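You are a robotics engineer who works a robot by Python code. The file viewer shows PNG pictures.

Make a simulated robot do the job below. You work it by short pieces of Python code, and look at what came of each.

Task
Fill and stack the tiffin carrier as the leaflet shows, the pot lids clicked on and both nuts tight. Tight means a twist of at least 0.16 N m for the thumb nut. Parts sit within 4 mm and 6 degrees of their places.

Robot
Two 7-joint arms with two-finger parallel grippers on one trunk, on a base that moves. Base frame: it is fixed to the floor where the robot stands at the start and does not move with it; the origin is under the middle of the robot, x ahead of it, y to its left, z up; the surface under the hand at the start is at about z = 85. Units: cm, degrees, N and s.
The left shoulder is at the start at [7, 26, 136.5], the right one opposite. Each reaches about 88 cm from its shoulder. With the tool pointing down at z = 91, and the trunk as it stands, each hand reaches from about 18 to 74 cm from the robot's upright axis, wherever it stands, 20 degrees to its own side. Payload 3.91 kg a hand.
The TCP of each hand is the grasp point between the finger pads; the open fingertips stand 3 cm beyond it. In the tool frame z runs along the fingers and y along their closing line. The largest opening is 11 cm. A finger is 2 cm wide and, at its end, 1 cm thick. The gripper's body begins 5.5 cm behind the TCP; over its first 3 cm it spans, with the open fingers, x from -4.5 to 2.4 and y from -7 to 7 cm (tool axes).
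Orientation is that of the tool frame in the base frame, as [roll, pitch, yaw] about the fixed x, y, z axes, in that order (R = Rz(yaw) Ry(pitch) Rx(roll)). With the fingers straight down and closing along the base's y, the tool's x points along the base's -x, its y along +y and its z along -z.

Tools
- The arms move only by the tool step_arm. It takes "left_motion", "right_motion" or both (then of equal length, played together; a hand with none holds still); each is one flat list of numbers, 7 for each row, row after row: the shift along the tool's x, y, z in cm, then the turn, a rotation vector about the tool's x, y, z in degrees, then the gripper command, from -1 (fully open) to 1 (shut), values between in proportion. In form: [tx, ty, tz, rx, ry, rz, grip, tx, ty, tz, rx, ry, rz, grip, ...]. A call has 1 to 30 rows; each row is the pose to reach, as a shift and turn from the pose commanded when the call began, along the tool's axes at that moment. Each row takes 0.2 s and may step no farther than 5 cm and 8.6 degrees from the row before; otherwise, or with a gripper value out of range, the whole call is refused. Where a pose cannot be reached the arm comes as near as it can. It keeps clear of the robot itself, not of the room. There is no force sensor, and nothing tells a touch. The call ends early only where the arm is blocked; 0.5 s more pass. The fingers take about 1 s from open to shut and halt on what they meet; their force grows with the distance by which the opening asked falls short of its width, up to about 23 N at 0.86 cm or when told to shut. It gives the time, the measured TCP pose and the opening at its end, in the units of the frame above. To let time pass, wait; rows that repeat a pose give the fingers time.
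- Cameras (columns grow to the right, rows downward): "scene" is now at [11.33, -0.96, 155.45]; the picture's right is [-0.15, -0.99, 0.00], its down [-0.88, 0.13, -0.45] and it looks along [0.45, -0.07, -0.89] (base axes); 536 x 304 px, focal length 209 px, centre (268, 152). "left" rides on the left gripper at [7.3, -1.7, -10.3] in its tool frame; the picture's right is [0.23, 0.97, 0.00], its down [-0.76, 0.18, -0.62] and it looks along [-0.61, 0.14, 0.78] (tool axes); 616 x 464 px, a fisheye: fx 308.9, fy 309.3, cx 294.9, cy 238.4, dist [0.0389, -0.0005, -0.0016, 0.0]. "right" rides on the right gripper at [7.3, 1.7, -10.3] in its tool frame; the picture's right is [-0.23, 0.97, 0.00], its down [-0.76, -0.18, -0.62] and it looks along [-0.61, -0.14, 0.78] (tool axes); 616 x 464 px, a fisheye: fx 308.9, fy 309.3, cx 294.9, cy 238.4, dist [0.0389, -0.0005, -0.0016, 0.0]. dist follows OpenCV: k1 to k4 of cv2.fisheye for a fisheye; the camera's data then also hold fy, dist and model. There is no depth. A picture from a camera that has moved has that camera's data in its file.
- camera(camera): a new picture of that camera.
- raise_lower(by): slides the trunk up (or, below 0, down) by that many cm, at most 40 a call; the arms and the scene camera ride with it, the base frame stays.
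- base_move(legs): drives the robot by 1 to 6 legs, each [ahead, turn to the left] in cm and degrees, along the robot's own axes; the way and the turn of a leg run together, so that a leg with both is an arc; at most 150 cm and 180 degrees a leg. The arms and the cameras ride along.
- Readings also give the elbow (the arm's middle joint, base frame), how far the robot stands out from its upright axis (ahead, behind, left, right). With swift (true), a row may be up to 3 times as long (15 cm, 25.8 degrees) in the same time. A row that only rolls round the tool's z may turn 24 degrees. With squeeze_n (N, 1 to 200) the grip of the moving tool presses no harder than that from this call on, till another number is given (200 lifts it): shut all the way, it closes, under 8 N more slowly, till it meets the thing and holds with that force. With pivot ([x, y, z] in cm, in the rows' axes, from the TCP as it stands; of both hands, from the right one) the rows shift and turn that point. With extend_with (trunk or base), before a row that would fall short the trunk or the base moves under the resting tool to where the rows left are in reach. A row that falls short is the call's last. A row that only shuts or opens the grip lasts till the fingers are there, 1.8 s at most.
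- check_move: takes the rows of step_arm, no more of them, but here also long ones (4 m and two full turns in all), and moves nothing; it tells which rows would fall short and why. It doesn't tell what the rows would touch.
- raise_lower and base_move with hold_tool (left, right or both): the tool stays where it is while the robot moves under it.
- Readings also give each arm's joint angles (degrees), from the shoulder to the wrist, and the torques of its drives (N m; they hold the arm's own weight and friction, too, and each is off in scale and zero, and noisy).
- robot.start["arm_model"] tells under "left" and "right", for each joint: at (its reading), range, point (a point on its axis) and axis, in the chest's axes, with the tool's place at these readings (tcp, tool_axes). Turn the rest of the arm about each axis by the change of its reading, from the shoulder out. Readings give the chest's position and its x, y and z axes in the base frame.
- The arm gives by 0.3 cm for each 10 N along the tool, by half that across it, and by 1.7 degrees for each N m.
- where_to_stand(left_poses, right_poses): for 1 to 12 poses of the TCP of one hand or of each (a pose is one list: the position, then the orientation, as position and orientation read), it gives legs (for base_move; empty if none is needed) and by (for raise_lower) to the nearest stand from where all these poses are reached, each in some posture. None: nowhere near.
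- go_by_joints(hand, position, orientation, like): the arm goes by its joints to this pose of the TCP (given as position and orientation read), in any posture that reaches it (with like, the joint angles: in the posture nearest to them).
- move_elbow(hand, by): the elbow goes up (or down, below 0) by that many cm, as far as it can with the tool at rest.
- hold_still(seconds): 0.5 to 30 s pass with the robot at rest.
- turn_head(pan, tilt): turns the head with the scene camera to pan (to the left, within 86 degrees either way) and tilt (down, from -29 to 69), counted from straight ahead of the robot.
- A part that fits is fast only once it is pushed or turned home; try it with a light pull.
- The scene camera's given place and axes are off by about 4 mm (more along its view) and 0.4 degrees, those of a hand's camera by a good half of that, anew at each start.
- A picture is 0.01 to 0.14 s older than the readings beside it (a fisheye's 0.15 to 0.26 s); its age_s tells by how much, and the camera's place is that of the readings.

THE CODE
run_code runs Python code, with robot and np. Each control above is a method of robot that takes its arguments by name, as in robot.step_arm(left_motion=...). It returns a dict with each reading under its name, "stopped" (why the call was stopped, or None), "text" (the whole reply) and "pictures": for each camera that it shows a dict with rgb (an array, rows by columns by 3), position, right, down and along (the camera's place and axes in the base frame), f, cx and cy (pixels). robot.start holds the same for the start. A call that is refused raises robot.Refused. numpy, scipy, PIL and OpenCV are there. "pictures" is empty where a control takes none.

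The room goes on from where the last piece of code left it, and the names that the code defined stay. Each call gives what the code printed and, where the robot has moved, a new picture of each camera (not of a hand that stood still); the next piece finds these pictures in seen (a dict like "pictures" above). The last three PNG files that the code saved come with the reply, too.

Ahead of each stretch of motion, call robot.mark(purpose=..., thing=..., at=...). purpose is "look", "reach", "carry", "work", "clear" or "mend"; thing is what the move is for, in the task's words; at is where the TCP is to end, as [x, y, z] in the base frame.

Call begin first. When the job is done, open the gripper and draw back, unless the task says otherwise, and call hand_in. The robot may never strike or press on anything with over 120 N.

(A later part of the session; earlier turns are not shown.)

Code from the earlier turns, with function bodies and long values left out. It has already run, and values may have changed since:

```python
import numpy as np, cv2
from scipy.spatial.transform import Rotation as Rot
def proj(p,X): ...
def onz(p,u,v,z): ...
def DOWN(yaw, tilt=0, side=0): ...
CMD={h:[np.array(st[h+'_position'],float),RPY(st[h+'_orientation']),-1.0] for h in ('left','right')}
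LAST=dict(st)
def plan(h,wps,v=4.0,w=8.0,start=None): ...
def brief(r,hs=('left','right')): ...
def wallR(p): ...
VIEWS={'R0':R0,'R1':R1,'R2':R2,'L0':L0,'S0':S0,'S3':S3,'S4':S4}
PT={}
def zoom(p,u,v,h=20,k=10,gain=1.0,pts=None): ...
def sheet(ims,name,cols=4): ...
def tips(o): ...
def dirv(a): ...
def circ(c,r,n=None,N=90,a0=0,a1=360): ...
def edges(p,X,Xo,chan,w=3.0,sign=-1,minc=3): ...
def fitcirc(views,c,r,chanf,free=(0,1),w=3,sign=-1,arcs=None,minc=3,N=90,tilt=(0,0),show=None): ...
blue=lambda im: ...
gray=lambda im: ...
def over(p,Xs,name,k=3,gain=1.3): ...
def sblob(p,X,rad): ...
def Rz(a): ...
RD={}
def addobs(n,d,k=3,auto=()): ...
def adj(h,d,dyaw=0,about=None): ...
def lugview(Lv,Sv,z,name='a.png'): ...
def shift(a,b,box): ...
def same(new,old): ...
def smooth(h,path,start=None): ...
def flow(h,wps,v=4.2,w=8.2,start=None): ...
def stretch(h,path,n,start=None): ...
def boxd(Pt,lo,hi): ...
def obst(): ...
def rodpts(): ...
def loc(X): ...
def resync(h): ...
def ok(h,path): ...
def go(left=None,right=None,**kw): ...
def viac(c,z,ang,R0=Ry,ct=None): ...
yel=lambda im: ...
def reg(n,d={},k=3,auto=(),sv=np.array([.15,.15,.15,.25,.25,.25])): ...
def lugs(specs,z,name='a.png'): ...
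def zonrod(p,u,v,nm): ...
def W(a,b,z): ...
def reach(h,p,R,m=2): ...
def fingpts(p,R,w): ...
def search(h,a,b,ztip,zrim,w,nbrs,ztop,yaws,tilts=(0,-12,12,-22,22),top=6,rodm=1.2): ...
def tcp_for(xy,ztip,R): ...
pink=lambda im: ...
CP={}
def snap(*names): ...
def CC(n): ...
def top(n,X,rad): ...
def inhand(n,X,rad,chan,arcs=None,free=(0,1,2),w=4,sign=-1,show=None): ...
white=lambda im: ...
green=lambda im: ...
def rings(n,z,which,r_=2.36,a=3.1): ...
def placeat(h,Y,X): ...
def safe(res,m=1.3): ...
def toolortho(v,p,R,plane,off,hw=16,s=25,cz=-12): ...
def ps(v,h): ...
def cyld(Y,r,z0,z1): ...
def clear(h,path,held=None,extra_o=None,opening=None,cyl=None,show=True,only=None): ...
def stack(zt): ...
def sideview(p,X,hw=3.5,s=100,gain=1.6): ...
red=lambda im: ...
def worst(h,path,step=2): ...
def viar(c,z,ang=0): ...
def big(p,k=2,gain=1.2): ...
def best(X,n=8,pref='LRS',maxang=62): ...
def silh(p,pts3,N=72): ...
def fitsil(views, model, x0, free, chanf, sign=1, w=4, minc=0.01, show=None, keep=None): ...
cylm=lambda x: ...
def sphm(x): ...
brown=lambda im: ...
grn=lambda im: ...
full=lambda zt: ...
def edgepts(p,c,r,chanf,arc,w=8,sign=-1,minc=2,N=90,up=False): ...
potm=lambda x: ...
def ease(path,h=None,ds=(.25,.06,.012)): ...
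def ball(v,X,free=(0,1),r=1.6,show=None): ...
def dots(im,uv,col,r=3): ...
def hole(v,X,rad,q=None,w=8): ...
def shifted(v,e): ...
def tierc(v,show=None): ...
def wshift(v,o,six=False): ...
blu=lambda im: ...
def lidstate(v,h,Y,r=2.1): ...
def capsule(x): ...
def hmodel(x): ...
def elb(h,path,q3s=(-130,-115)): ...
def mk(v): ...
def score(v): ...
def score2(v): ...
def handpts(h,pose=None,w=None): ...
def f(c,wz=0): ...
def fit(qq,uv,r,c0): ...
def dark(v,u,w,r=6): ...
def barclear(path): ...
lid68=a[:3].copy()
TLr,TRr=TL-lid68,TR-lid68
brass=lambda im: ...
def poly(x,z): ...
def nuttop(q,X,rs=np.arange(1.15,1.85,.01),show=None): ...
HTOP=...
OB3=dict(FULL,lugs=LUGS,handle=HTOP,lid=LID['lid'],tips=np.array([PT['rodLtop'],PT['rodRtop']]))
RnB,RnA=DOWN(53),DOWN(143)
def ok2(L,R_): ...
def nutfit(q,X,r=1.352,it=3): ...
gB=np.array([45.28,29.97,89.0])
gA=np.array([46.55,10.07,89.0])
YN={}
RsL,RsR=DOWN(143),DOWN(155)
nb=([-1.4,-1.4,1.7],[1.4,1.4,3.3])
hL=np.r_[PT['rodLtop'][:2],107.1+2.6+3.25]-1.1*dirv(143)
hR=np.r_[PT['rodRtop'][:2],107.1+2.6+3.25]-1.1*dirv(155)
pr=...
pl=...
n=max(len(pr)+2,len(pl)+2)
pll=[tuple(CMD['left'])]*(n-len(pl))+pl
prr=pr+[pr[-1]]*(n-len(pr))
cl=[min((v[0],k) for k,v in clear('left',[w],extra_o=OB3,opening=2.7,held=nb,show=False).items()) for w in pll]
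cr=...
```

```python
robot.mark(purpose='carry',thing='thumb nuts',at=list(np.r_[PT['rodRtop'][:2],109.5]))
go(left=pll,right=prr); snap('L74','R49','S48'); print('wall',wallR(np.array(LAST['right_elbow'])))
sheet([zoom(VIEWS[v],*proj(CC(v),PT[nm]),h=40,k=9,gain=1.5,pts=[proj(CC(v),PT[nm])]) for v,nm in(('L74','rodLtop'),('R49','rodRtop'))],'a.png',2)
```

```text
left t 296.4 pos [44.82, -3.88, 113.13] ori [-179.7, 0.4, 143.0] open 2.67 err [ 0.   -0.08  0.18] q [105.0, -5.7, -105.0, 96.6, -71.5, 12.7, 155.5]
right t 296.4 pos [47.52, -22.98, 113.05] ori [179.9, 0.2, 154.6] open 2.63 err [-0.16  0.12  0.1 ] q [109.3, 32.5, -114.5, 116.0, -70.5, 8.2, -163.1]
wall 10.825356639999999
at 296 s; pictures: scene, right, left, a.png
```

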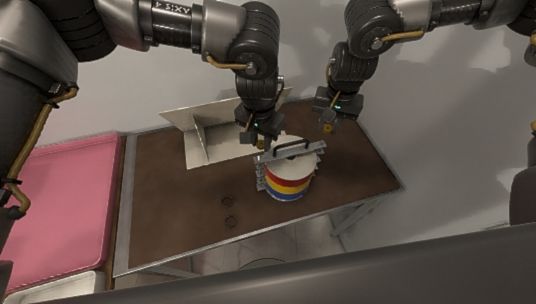

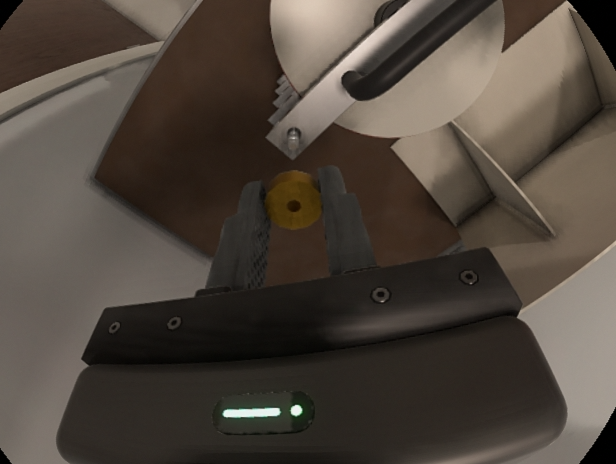

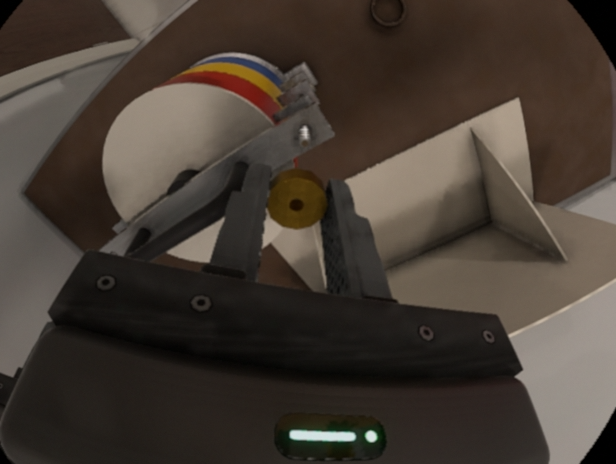

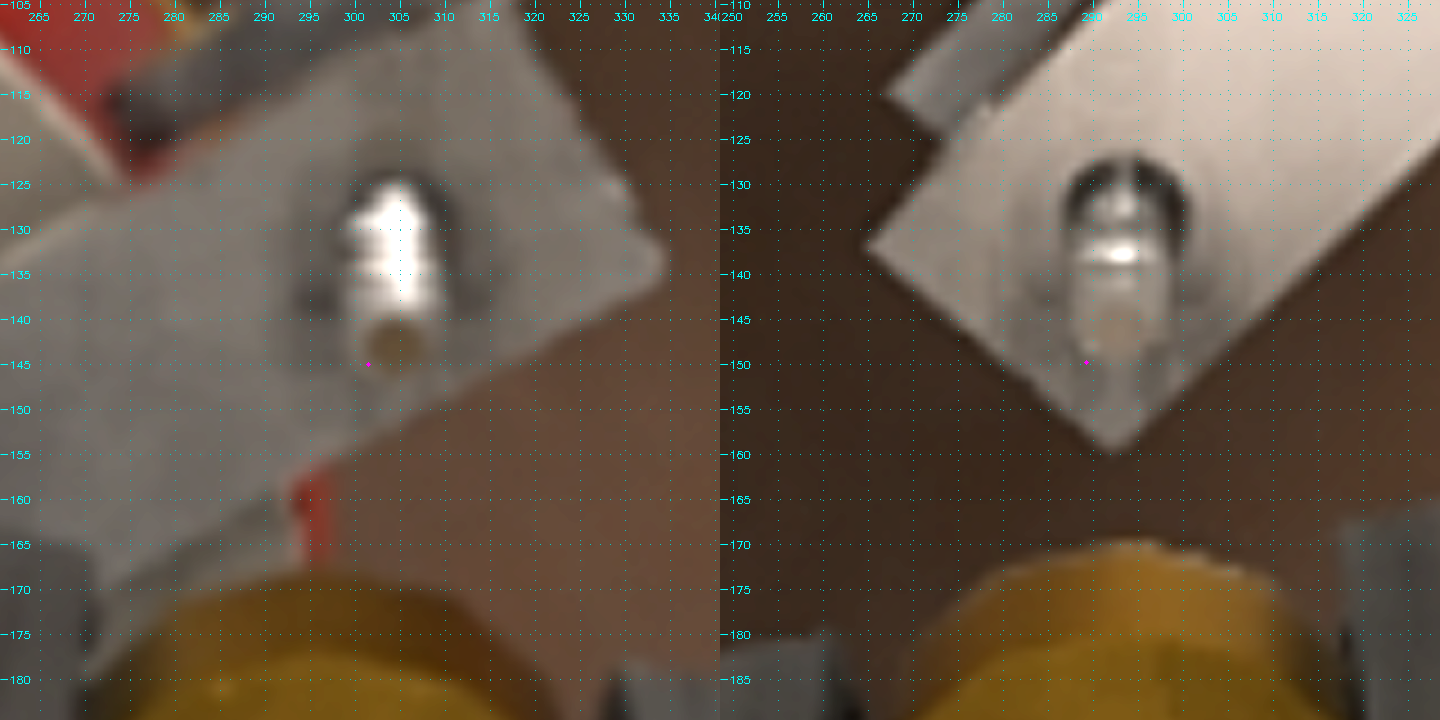

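```python
def lidfit(v,c0=None,w=10,show=None):
    q=CC(v); c0=np.r_[45.2,-12.8,102.6] if c0 is None else c0
    a,i=fitcirc([q],c0,8.1,(lambda im:im[...,2]),free=(0,1,2),w=w,minc=4,show=show); print(v,'lid',loc(a[:3]),i); return a[:3]
LD={}; TIP={}
for h,v,uv,nm in(('left','L74',(304.4,143.0),'a.png'),('right','R49',(292.8,146.6),'b.png')):
    LD[h]=lidfit(v,show=nm); TIP[h]=onz(CC(v),*uv,LD[h][2]+4.45); print('  tip',loc(TIP[h]),'rel lid',loc(TIP[h])-loc(LD[h]))
    X,ph,m=nutfit(CC(v),CP[v][0]+CP[v][1].apply(YN[h])); Y=CP[v][1].inv().apply(X-CP[v][0]); print('  nut',Y.round(2),ph,m)
print('L68 rel',loc(lid68+TLr)-loc(lid68),loc(lid68+TRr)-loc(lid68))
sheet([zoom(VIEWS['L74'],304,140,h=14,k=24,gain=1.5),np.clip((zoom(VIEWS['R49'],293,143,h=14,k=24,gain=1.0).astype(float)-60)*3.5,0,255).astype(np.uint8)],'c.png',2)
```

```text
L74 lid [-9.0000e-02  1.0000e-02  1.0227e+02] (57, 0.2, 0.95)
  tip [ -9.97   0.12 106.72] rel lid [-9.88  0.11  4.45]
  nut [-0.24  0.02  1.92] 21.5 0.01
R49 lid [ -0.23  -0.13 102.4 ] (45, 0.2, 0.98)
  tip [9.6400e+00 8.0000e-02 1.0685e+02] rel lid [9.87 0.21 4.45]
  nut [-0.03 -0.01  1.73] 5.5 0.009
L68 rel [-9.88  0.21  4.45] [9.82 0.12 4.45]
at 296 s; pictures: a.png, b.png, c.png
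```

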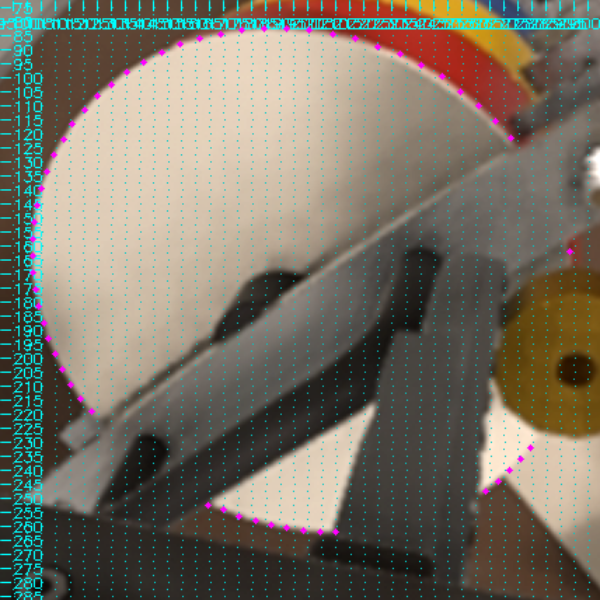

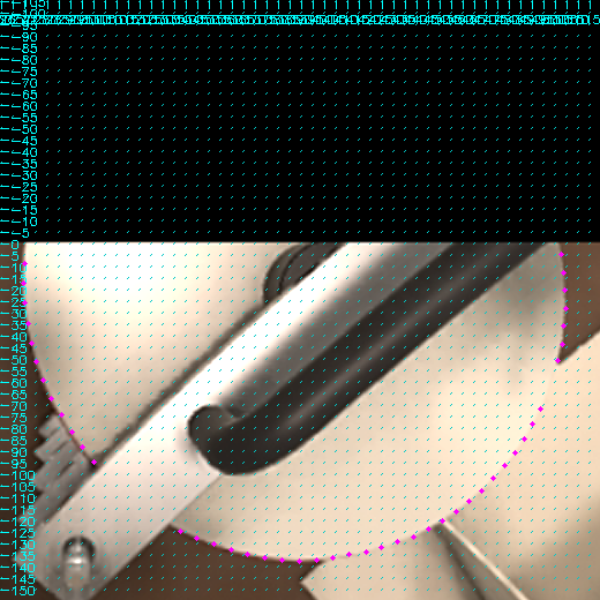

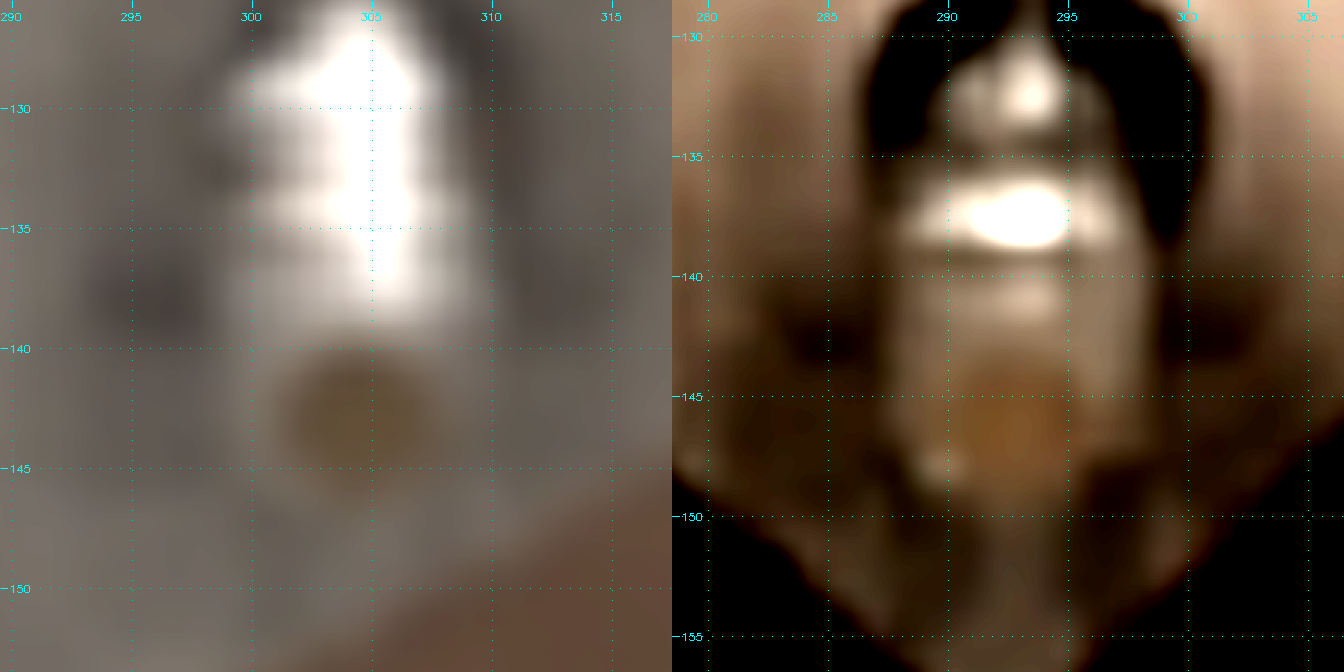

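```python
YN={'left':np.array([-.16,0,1.78]),'right':np.array([-.03,-.01,1.73])}; RS={'left':RsL,'right':RsR}
TREL={h:TIP[h]-LD[h] for h in TIP}
def nutbot(h): p,R,_=CMD[h]; return p+R.apply(YN[h]+[0,0,1.5])
P={}
for h in YN:
    t=TIP[h]+[0,0,.4]-RS[h].apply(YN[h]+[0,0,1.5]); P[h]=ease(plan(h,[(t+[0,0,.9],None,None,1.1),(t,None,None,.9)]))
n=max(map(len,P.values())); go(**{h:stretch(h,P[h],n) if len(P[h])!=n else P[h] for h in P}); snap('L75','R50','S49')
for h,v in(('left','L75'),('right','R50')):
    LD[h]=lidfit(v,LD[h],6); print(h,'tip - bore',(LD[h]+TREL[h]-nutbot(h)).round(2))
sheet([zoom(VIEWS[v],296,170,h=50,k=8,gain=1.5,pts=proj(CC(v),np.array([LD[h]+TREL[h]-[0,0,z] for z in np.arange(0,2.2,.3)]))) for h,v in(('left','L75'),('right','R50'))],'a.png',2)
sheet([zoom(VIEWS['S49'],257,152,h=14,k=22,gain=1.4),zoom(VIEWS['S49'],322,137,h=14,k=22,gain=1.4)],'b.png',2)
```

```text
left t 297.8 pos [43.92, -2.86, 110.36] ori [-179.7, 0.4, 143.0] open 2.67 err [ 0.01  0.04 -0.04] q [102.1, -4.8, -106.2, 99.3, -70.7, 8.9, 157.0]
right t 297.8 pos [46.55, -22.58, 110.31] ori [179.9, 0.2, 154.6] open 2.63 err [-0.17 -0.19 -0.17] q [106.0, 31.6, -115.0, 117.5, -69.2, 4.4, -161.0]
L75 lid [ -0.19  -0.   102.28] (54, 0.31, 0.78)
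left tip - bore [-0.03  0.09 -0.38]
R50 lid [ -0.17  -0.13 102.44] (44, 0.2, 1.0)
right tip - bore [ 0.01 -0.05 -0.36]
at 298 s; pictures: scene, right, left, a.png, b.png
```

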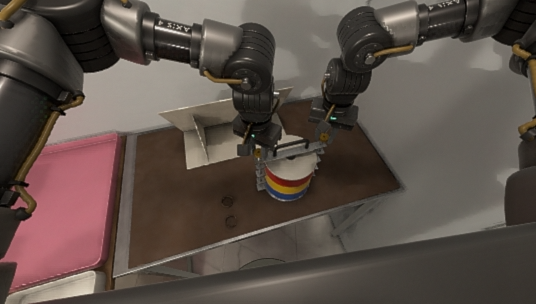

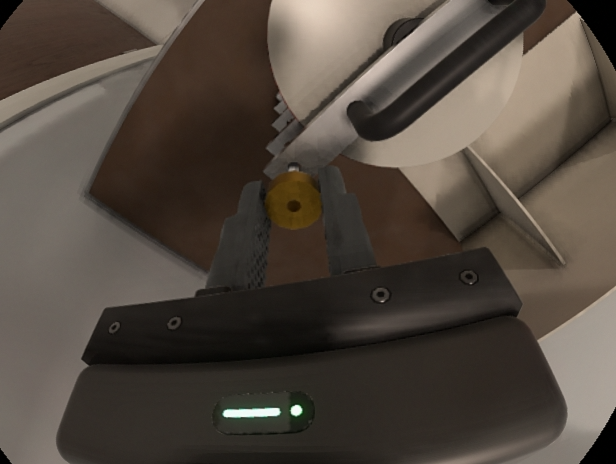

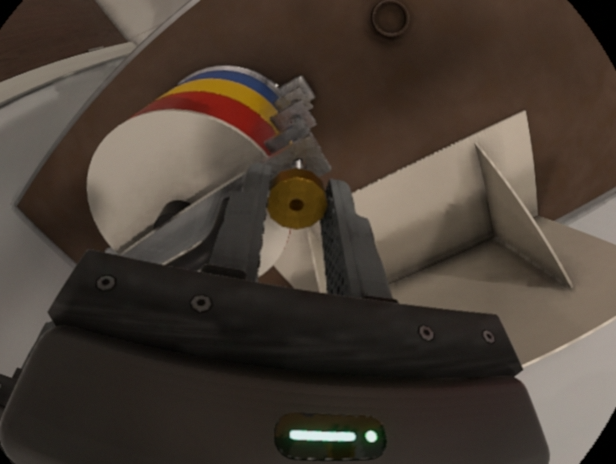

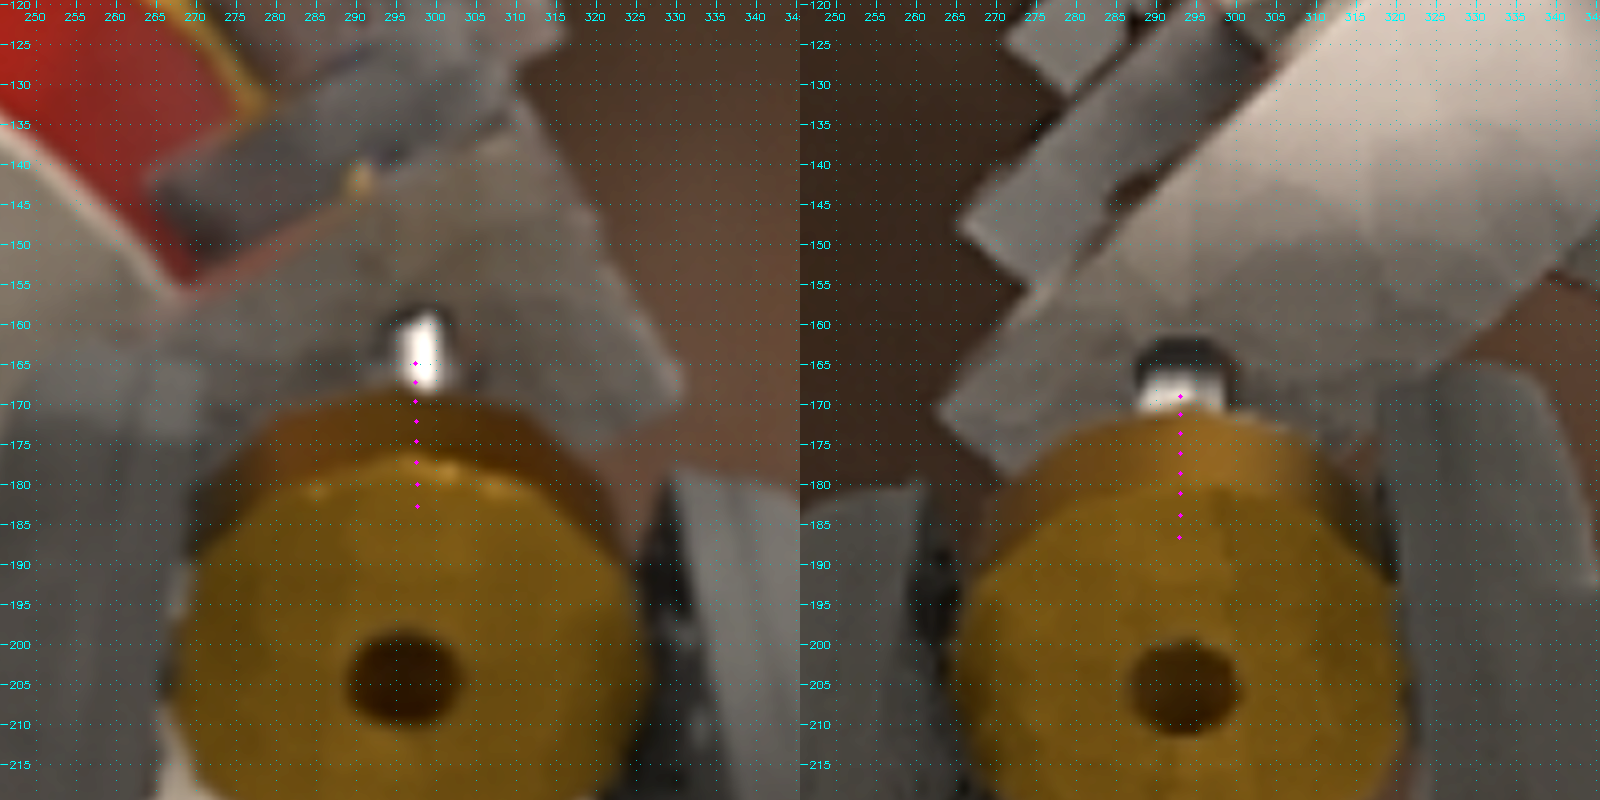

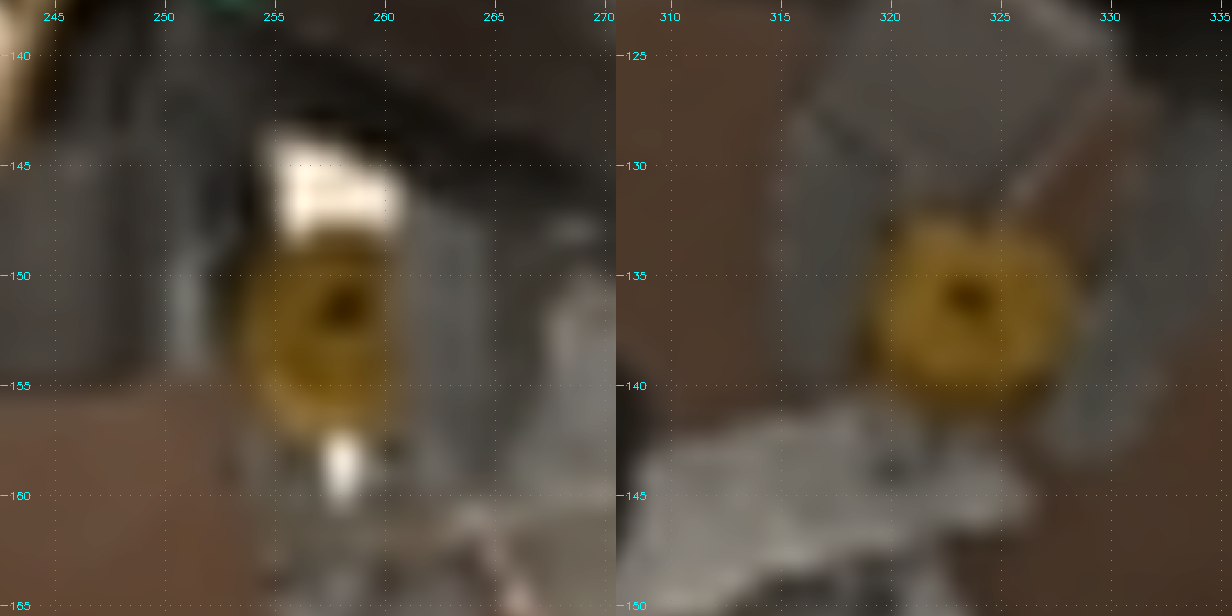

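```python
def nutstate(h,v,tag=''):
    c=lidfit(v,LD[h],10); LD[h]=c; p,R,_=CP[v]
    try:
        X,ph,m=nutfit(CC(v),p+R.apply(YN[h]),it=2); Y=R.inv().apply(X-p)
        u=proj(CC(v),X)
    except Exception as e: print('nutfit',e); X=p+R.apply(YN[h]); Y=YN[h]; ph=m=None; u=None
    tip=c+TREL[h]; print('  ',h,'tip-bore',(tip-(p+R.apply(YN[h]+[0,0,1.5]))).round(2),'nut tool',Y.round(2),'px',None if u is None else u.round(1),'ph',ph,m,'tq',RD[v][h+'_joint torques'])
P={}
for h in YN:
    d=LD[h]+TREL[h]-nutbot(h); p0=CMD[h][0]; P[h]=ease(plan(h,[(p0+d*[1,1,.3],None,None,1),(p0+d+[0,0,-.55],None,None,.3)]),ds=(.06,.012))
print(RD['L75']['left_joint torques'],RD['R50']['right_joint torques'])
go(**P); snap('L76','R51','S50'); nutstate('left','L76'); nutstate('right','R51')
sheet([zoom(VIEWS[v],296,185,h=50,k=8,gain=1.7) for v in('L76','R51')],'a.png',2)
```

```text
[18.87, 2.82, 4.9, -0.77, 0.03, -0.34, 0.26] [18.25, 0.69, 10.4, -0.16, 0.11, -0.04, 0.09]
left t 299.3 pos [43.89, -2.91, 109.49] ori [-179.9, 0.2, 142.9] open 2.67 err [ 0.   -0.1   0.03] q [101.1, -5.0, -106.9, 98.9, -70.5, 8.0, 156.6]
right t 299.3 pos [46.69, -22.32, 109.5] ori [179.8, 0.2, 154.6] open 2.63 err [-0.04  0.13 -0.07] q [104.9, 31.6, -115.4, 116.9, -68.7, 3.3, -161.4]
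L76 lid [-1.0000e-01  3.0000e-02  1.0224e+02] (54, 0.3, 0.8)
   left tip-bore [ 0.05 -0.08  0.5 ] nut tool [-0.19 -0.01  1.84] px [296.  203.7] ph 20.8 0.011 tq [19.3, 2.95, 3.91, -0.96, -0.94, -0.17, 0.24]
R51 lid [-1.5000e-01 -7.0000e-02  1.0238e+02] (40, 0.21, 0.95)
   right tip-bore [ 0.07 -0.02  0.49] nut tool [-0.04 -0.01  1.74] px [293.5 205.1] ph 5.6 0.008 tq [17.87, 1.07, 9.5, -0.62, -0.35, -0.17, 0.04]
at 299 s; pictures: scene, right, left, a.png
```

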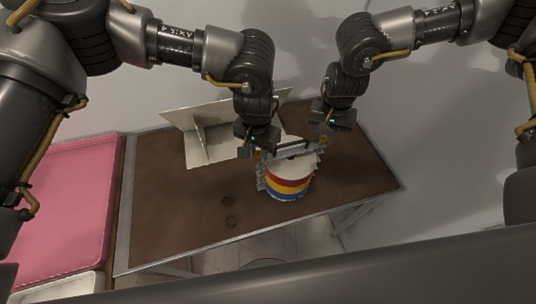

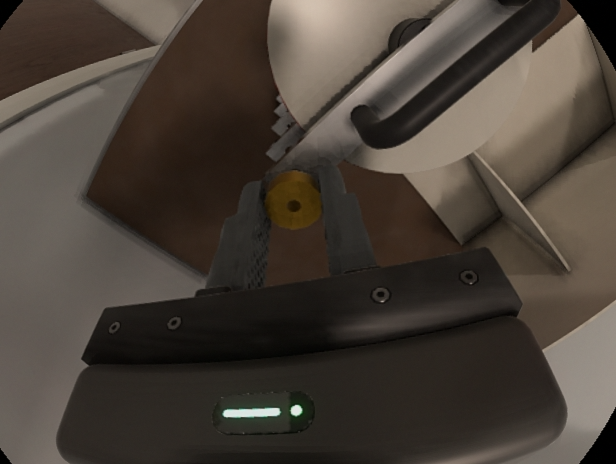

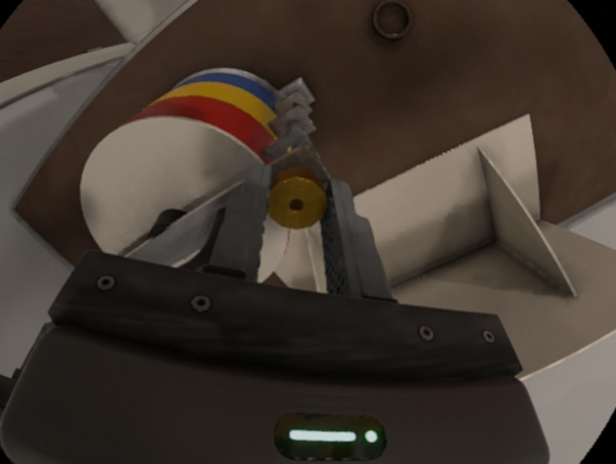

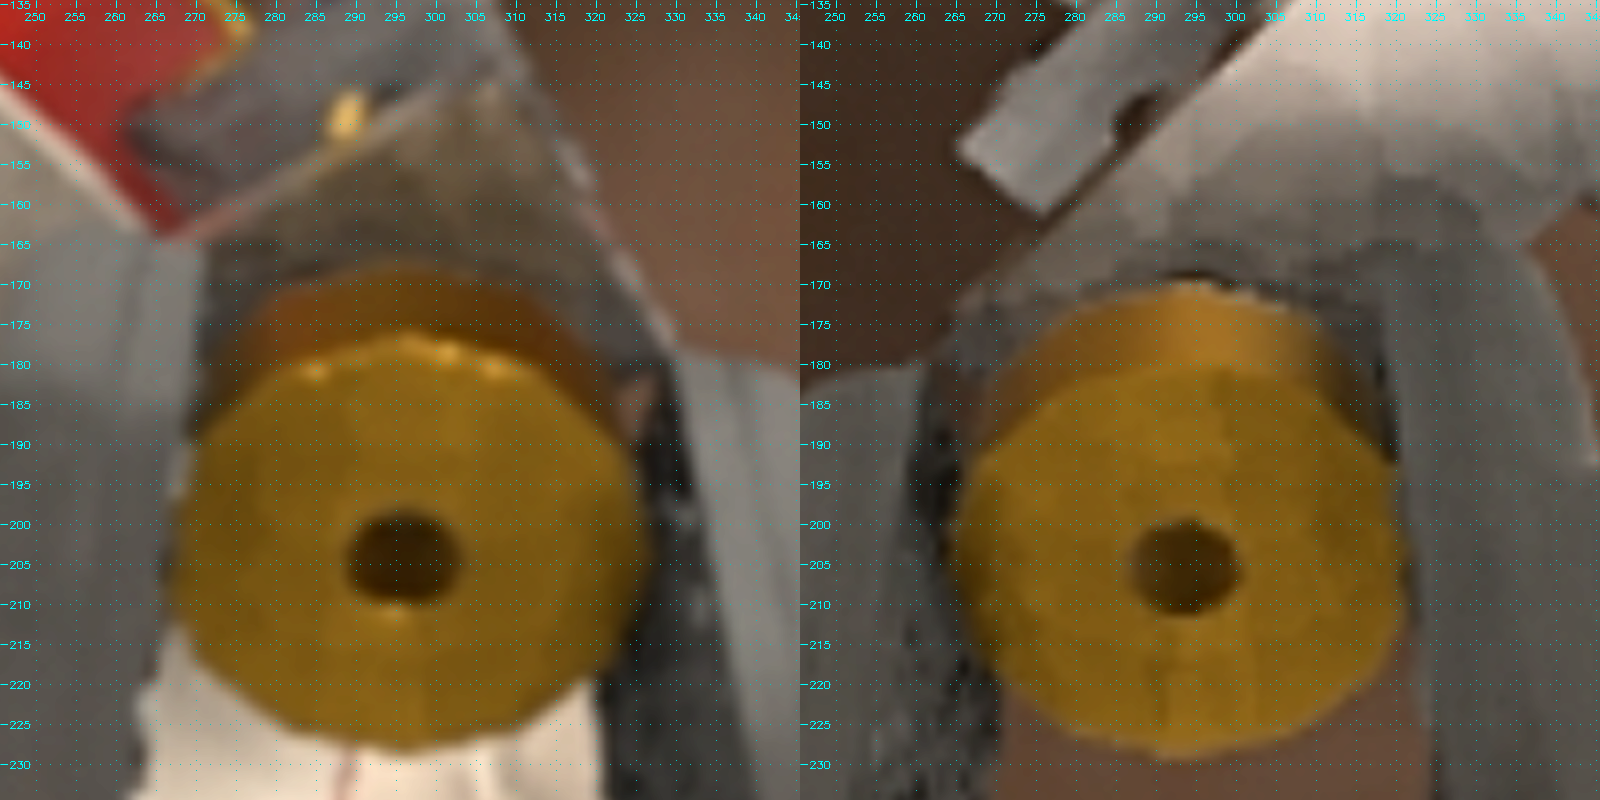

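```python
P={h:ease(plan(h,[(CMD[h][0]+[0,0,-.6],None,None,.3)]),ds=(.06,.012)) for h in YN}
go(**P); snap('L77','R52','S51'); nutstate('left','L77'); nutstate('right','R52')
sheet([zoom(VIEWS[v],296,185,h=50,k=8,gain=1.7) for v in('L77','R52')],'a.png',2)
```

```text
left t 300.1 pos [43.88, -2.95, 108.86] ori [-180.0, 0.1, 142.9] open 2.67 err [-0.01 -0.14 -0.  ] q [100.4, -5.3, -107.4, 98.5, -70.3, 7.4, 156.5]
right t 300.1 pos [46.65, -22.48, 108.91] ori [179.9, 0.1, 154.6] open 2.63 err [-0.08 -0.03 -0.06] q [104.2, 31.5, -115.6, 116.7, -68.5, 2.6, -161.6]
L77 lid [8.0000e-02 4.0000e-02 1.0232e+02] (44, 0.19, 0.75)
   left tip-bore [ 0.08 -0.26  1.18] nut tool [-0.15 -0.02  1.79] px [296.  203.7] ph 22.0 0.009 tq [19.93, 2.07, 4.35, -1.07, -0.42, -0.36, 0.25]
R52 lid [-1.4000e-01 -3.0000e-02  1.0241e+02] (40, 0.12, 0.9)
   right tip-bore [ 0.11 -0.02  1.12] nut tool [-0.04 -0.02  1.74] px [293.5 205.2] ph 5.7 0.008 tq [17.55, 0.68, 9.97, -0.3, -0.11, 0.08, 0.04]
at 300 s; pictures: scene, right, left, a.png
```

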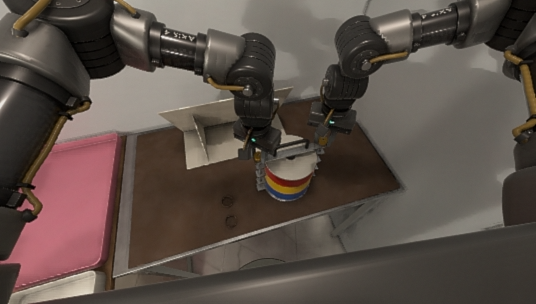

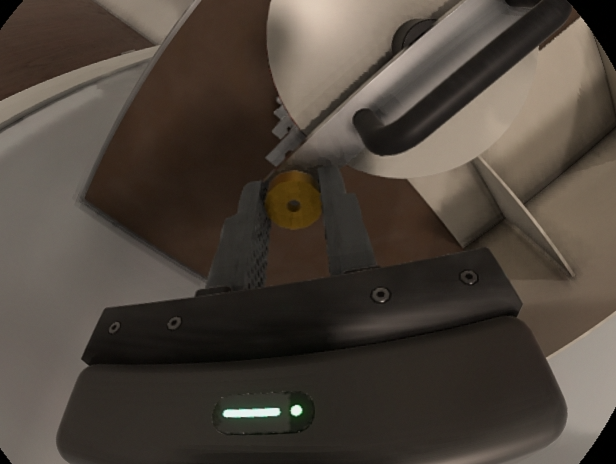

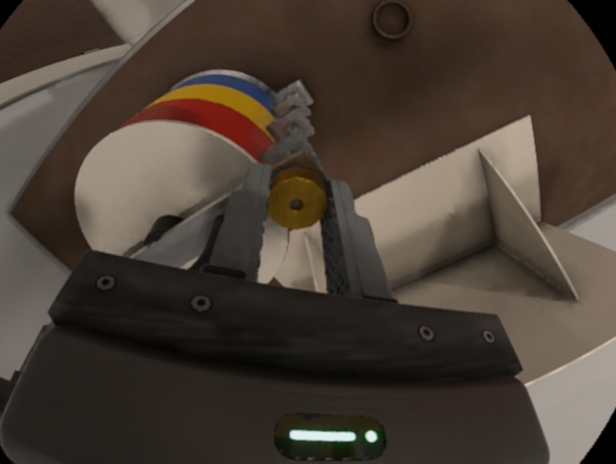

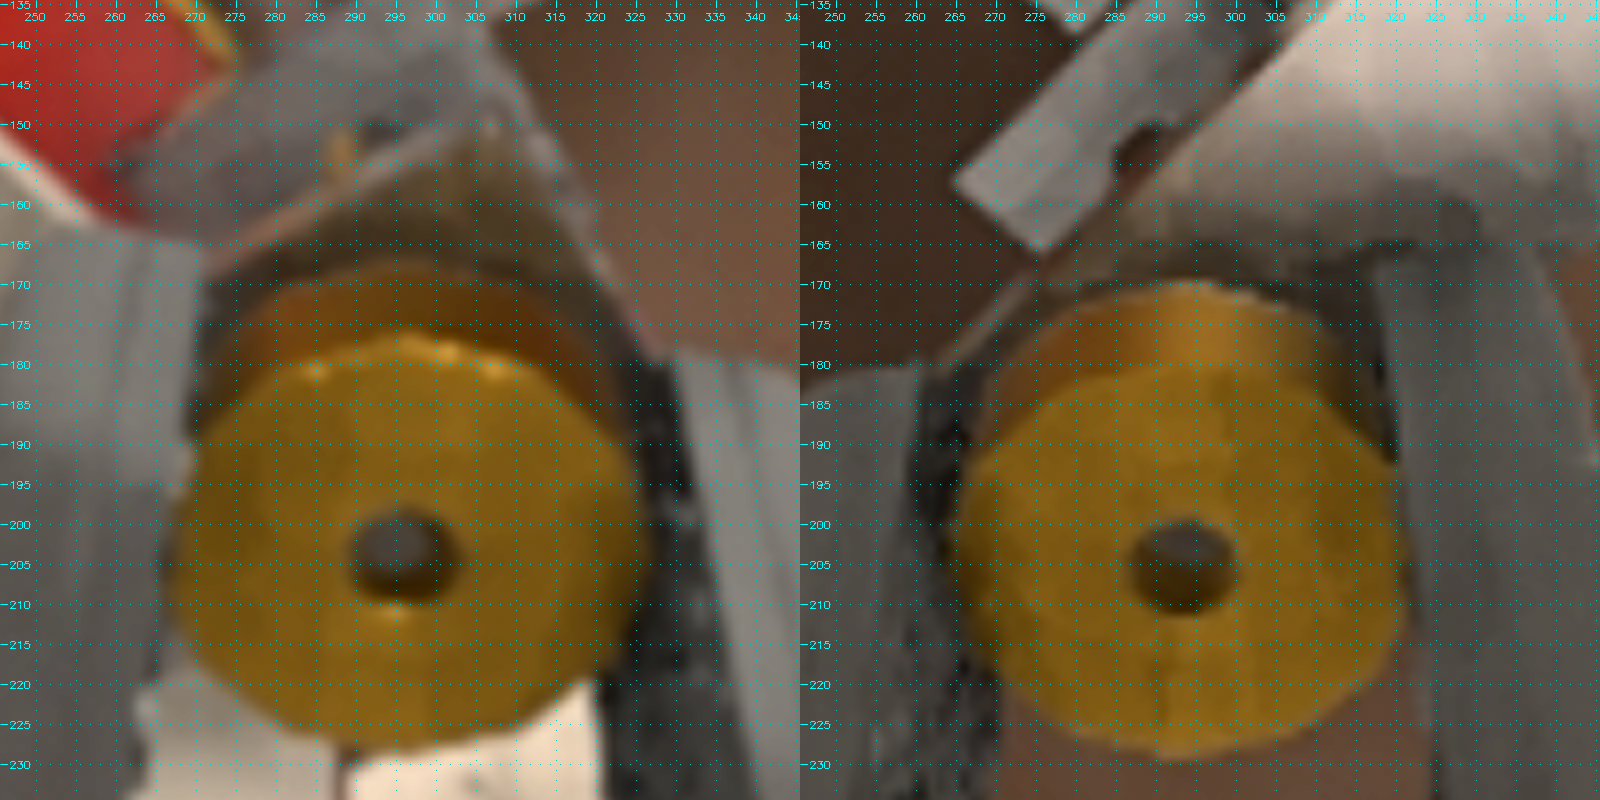

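```python
P={h:ease(plan(h,[(CMD[h][0]+[0,0,-.85],None,None,.3)]),ds=(.06,.012)) for h in YN}
go(**P); snap('L78','R53','S52'); nutstate('left','L78'); nutstate('right','R53')
sheet([zoom(VIEWS[v],296,185,h=50,k=8,gain=1.7) for v in('L78','R53')],'a.png',2)
```

```text
left t 301.4 pos [43.8, -3.02, 108.73] ori [-180.0, 0.5, 142.9] open 2.68 err [-0.09 -0.21  0.72] q [100.0, -5.3, -107.6, 98.3, -70.1, 6.8, 156.2]
right t 301.4 pos [46.68, -22.29, 108.51] ori [179.6, 0.6, 154.5] open 2.71 err [-0.05  0.16  0.39] q [103.5, 31.4, -115.7, 116.4, -68.2, 1.7, -161.9]
L78 lid [2.0000e-02 5.0000e-02 1.0169e+02] (43, 0.23, 0.72)
   left tip-bore [ 0.08 -0.2   1.41] nut tool [-0.2  -0.01  1.81] px [295.9 204.5] ph 21.2 0.011 tq [14.54, 1.67, 2.05, 0.55, -0.65, 0.09, 0.22]
R53 lid [-7.000e-02 -6.000e-02  1.019e+02] (42, 0.15, 0.9)
   right tip-bore [ 0.08 -0.09  1.46] nut tool [-0.06 -0.02  1.69] px [293.5 206. ] ph 5.5 0.008 tq [12.71, 1.43, 6.19, 0.87, -0.06, 0.16, 0.05]
at 301 s; pictures: scene, right, a.png
```

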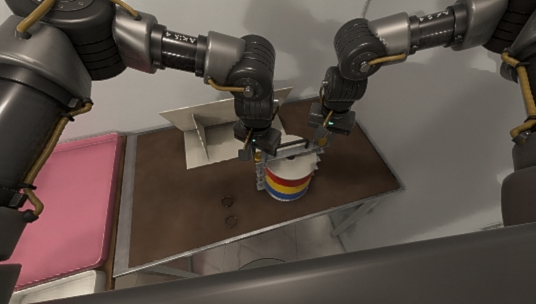

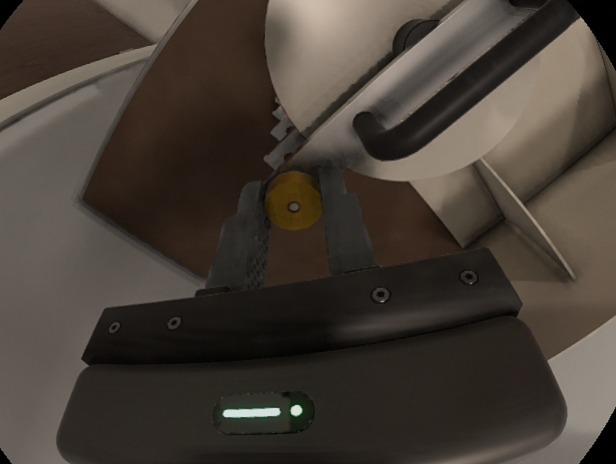

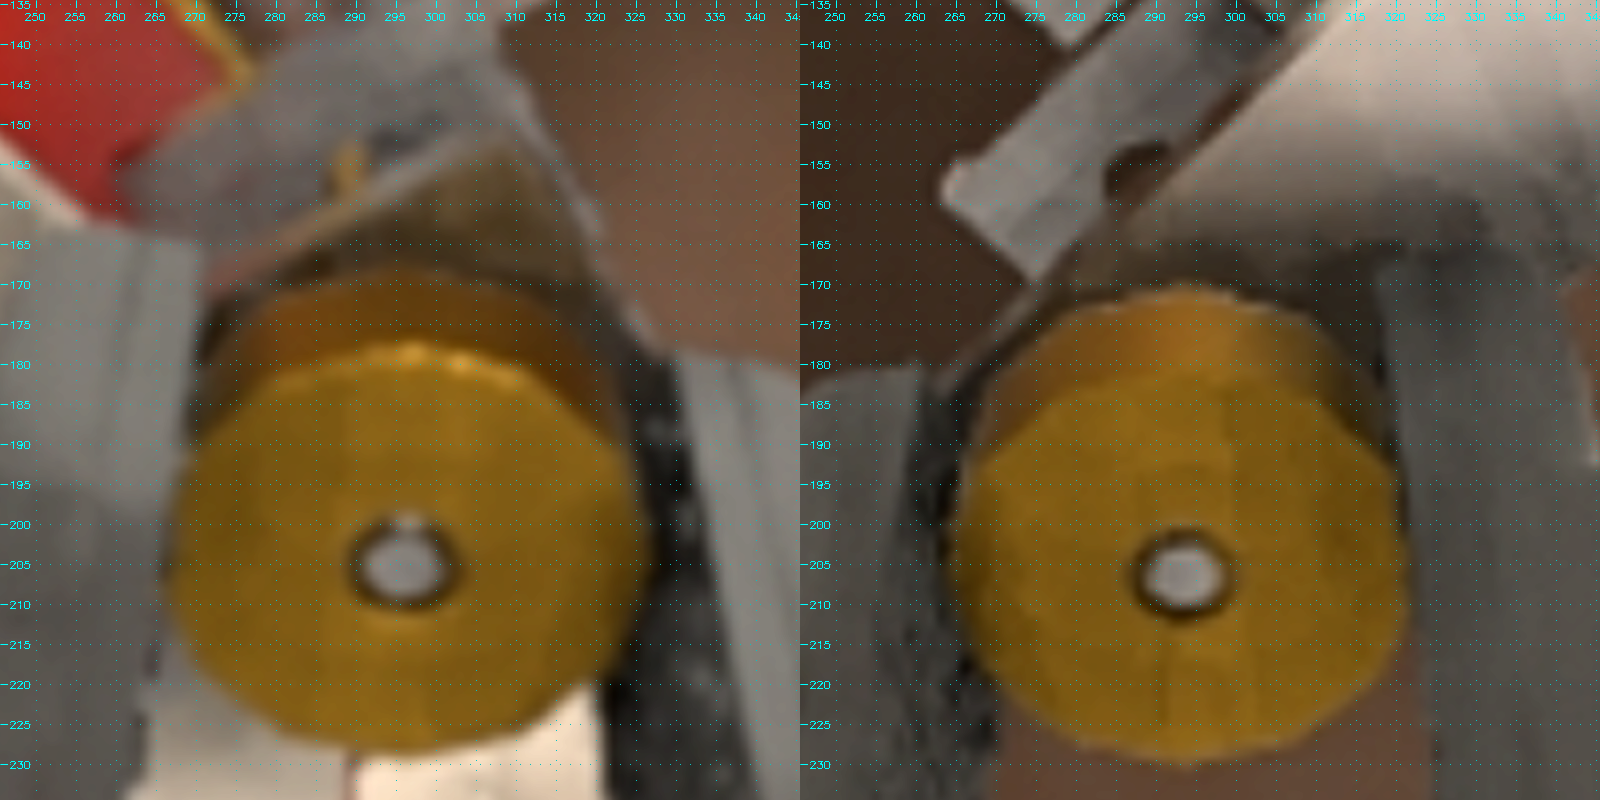

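```python
print([ (k,v) for k,v in LAST.items() if 'allow' in k])
def turn(ang,step=15,grip=None,dz=None,**kw):
    """ang: dict hand->degrees clockwise seen from above"""
    global LAST
    n=int(np.ceil(max(abs(a) for a in ang.values())/step)); f=np.r_[np.arange(1,n)/n,1-.15/n,1] if n>1 else np.array([1.]); a={}
    for h,A_ in ang.items():
        g=CMD[h][2] if grip is None else grip[h]
        a[h+'_motion']=[float(x) for t in f for x in(0,0,0,0,0,A_*t,g)]
    c=robot.check_move(**a)['text']
    if 'every row is in reach' not in c: raise RuntimeError(c)
    r=robot.step_arm(**a,**kw); LAST=r
    for h,A_ in ang.items(): CMD[h]=[CMD[h][0],CMD[h][1]*Rot.from_rotvec([0,0,np.radians(A_)]),CMD[h][2] if grip is None else grip[h]]
    brief(r,ang.keys()); print('stopped',r['stopped'],'tq7',{h:r[h+'_joint torques'][6] for h in ang})
    return r
for d in range(0,330,30):
    l=(CMD['left'][0],Rz(-d)*CMD['left'][1],0); r_=(CMD['right'][0],Rz(-d)*CMD['right'][1],0)
    print(d,clear('right',[r_],extra_o={'other':handpts('left',l,2.7)},opening=2.7,only=['other','stand'],show=False),end='; ')
robot.mark(purpose='work',thing='thumb nuts',at=list(CMD['right'][0]))
r=turn({'left':180,'right':180}); snap('L79','R54','S53')
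sheet([zoom(VIEWS[v],296,195,h=50,k=8,gain=1.7) for v in('L79','R54')],'a.png',2)
nutstate('left','L79'); nutstate('right','R54')
```

```text
[("left joints allow a turn about the tool's z of", [280.0, -20.0]), ("right joints allow a turn about the tool's z of", [330.0, -10.0])]
0 {'stand': (14.1, 'body', 0), 'other': (6.9, 'wrist', 0)}; 30 {'stand': (13.4, 'body', 0), 'other': (4.5, 'cam', 0)}; 60 {'stand': (13.5, 'body', 0), 'other': (5.0, 'cam', 0)}; 90 {'stand': (11.9, 'cam', 0), 'other': (6.9, 'cam', 0)}; 120 {'stand': (10.3, 'cam', 0), 'other': (6.9, 'wrist', 0)}; 150 {'stand': (11.1, 'cam', 0), 'other': (6.9, 'wrist', 0)}; 180 {'stand': (14.1, 'body', 0), 'other': (6.9, 'wrist', 0)}; 210 {'stand': (13.4, 'body', 0), 'other': (5.5, 'wrist', 0)}; 240 {'stand': (13.5, 'body', 0), 'other': (4.4, 'wrist', 0)}; 270 {'stand': (13.7, 'body', 0), 'other': (5.7, 'body', 0)}; 300 {'stand': (14.3, 'back', 0), 'other': (6.9, 'wrist', 0)}; left t 304.3 pos [43.91, -2.95, 108.38] ori [179.8, -0.5, -36.6] open 2.68 err [ 0.02 -0.14  0.37] q [111.1, -10.0, -123.2, 100.9, -49.9, 13.6, -16.8]
right t 304.3 pos [46.69, -22.47, 108.35] ori [-179.8, -0.3, -24.8] open 2.68 err [-0.04 -0.02  0.23] q [102.6, 31.7, -114.1, 116.1, -69.7, 1.9, 17.3]
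stopped None tq7 {'left': 0.19, 'right': 0.15}
L79 lid [ -0.43  -1.04 102.  ] (38, 0.18, 0.89)
   left tip-bore [-0.8  -0.1   1.72] nut tool [-0.29  0.01  1.68] px [295.9 207.6] ph 22.8 0.012 tq [15.64, 3.31, 1.77, -0.11, -0.67, 0.02, 0.19]
R54 lid [ -0.3    0.19 102.12] (46, 0.1, 0.91)
   right tip-bore [0.35 0.13 1.68] nut tool [-0.11 -0.03  1.65] px [293.5 207.6] ph 7.6 0.012 tq [16.19, 1.83, 8.5, -0.52, -0.38, -0.35, 0.15]
at 304 s; pictures: scene, right, left, a.png
```

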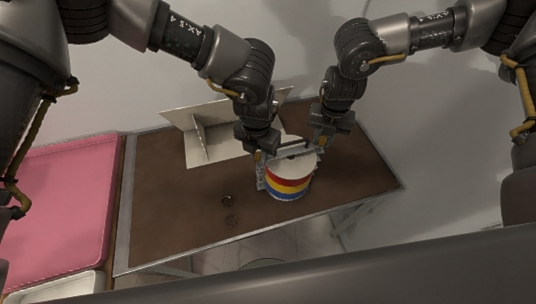

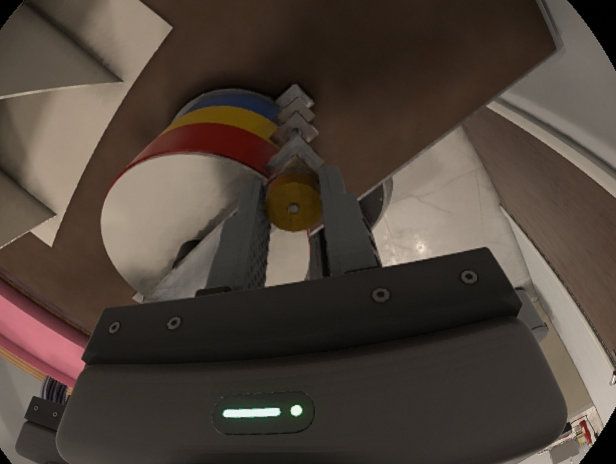

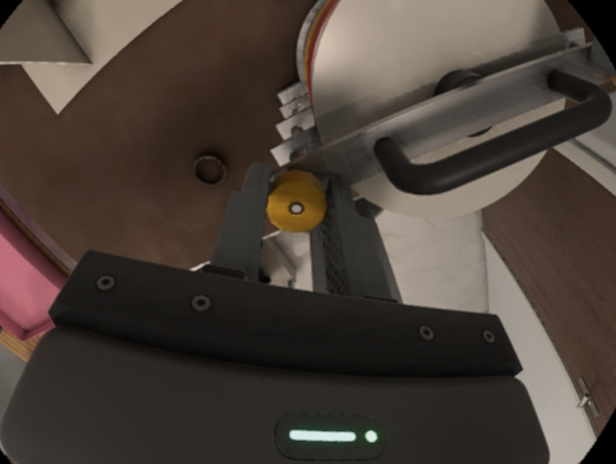

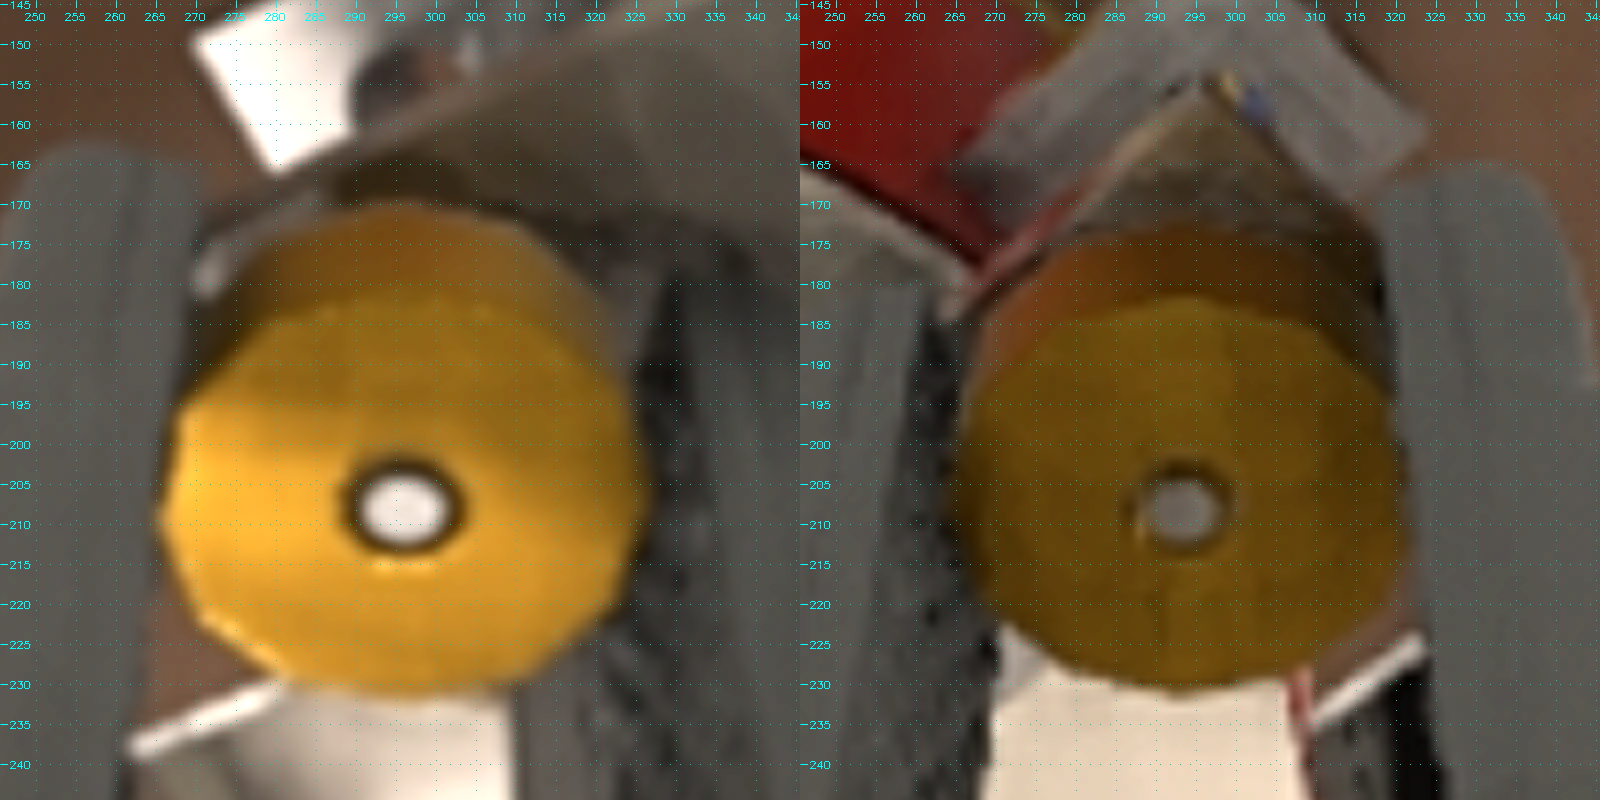

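```python
print([(k,v) for k,v in LAST.items() if 'allow' in k])
print('scene shift',[shift('S52','S53',b) for b in((262,178,312,203),(250,165,268,192),(218,212,244,232))])
def tipz(h,v,show=False):
    q=CC(v); p,R,_=CP[v]; X,ph,m=nutfit(q,p+R.apply(YN[h]+[-.1,0,-.1]),it=2)
    grey=lambda im:im[...,2]
    t,i=fitcirc([q],X,.2,grey,free=(0,1,3),w=3,sign=-1,minc=1); T=t[:3]
    d=R.inv().apply(T-X); c=R.inv().apply(X-q['position']); pr=d[0]/(c[0]/c[2])
    print(v,'nut top tool',R.inv().apply(X-p).round(2),'tip off',d[:2].round(3),'r',t[3],'protrusion %.3f'%pr,i); return pr
for h,v in(('left','L78'),('left','L79'),('right','R53'),('right','R54')): tipz(h,v)
sheet([zoom(VIEWS[v],295,207,h=14,k=16,gain=2.0) for v in('L78','L79','R53','R54')],'a.png',4)
sheet([zoom(VIEWS[v],290,150,h=45,k=9,gain=1.4) for v in('S52','S53')],'b.png',2)
```

```text
[("left joints allow a turn about the tool's z of", [140.0, -200.0]), ("right joints allow a turn about the tool's z of", [150.0, -190.0])]
scene shift [(array([-0.01, -0.18], dtype=float32), 0.983), (array([-0.23, -0.14], dtype=float32), 0.971), (array([ 0.14, -0.44], dtype=float32), 0.929)]
L78 nut top tool [-0.2  -0.01  1.8 ] tip off [-0.051  0.012] r 0.199 protrusion 0.082 (90, 0.1, 0.96)
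L79 nut top tool [-0.29  0.01  1.68] tip off [-0.035  0.012] r 0.212 protrusion 0.055 (90, 0.1, 1.0)
R53 nut top tool [-0.06 -0.02  1.69] tip off [-0.036 -0.007] r 0.202 protrusion 0.057 (90, 0.02, 1.0)
R54 nut top tool [-0.11 -0.03  1.64] tip off [-0.042 -0.021] r 0.198 protrusion 0.067 (89, 0.11, 0.91)
at 304 s; pictures: a.png, b.png
```

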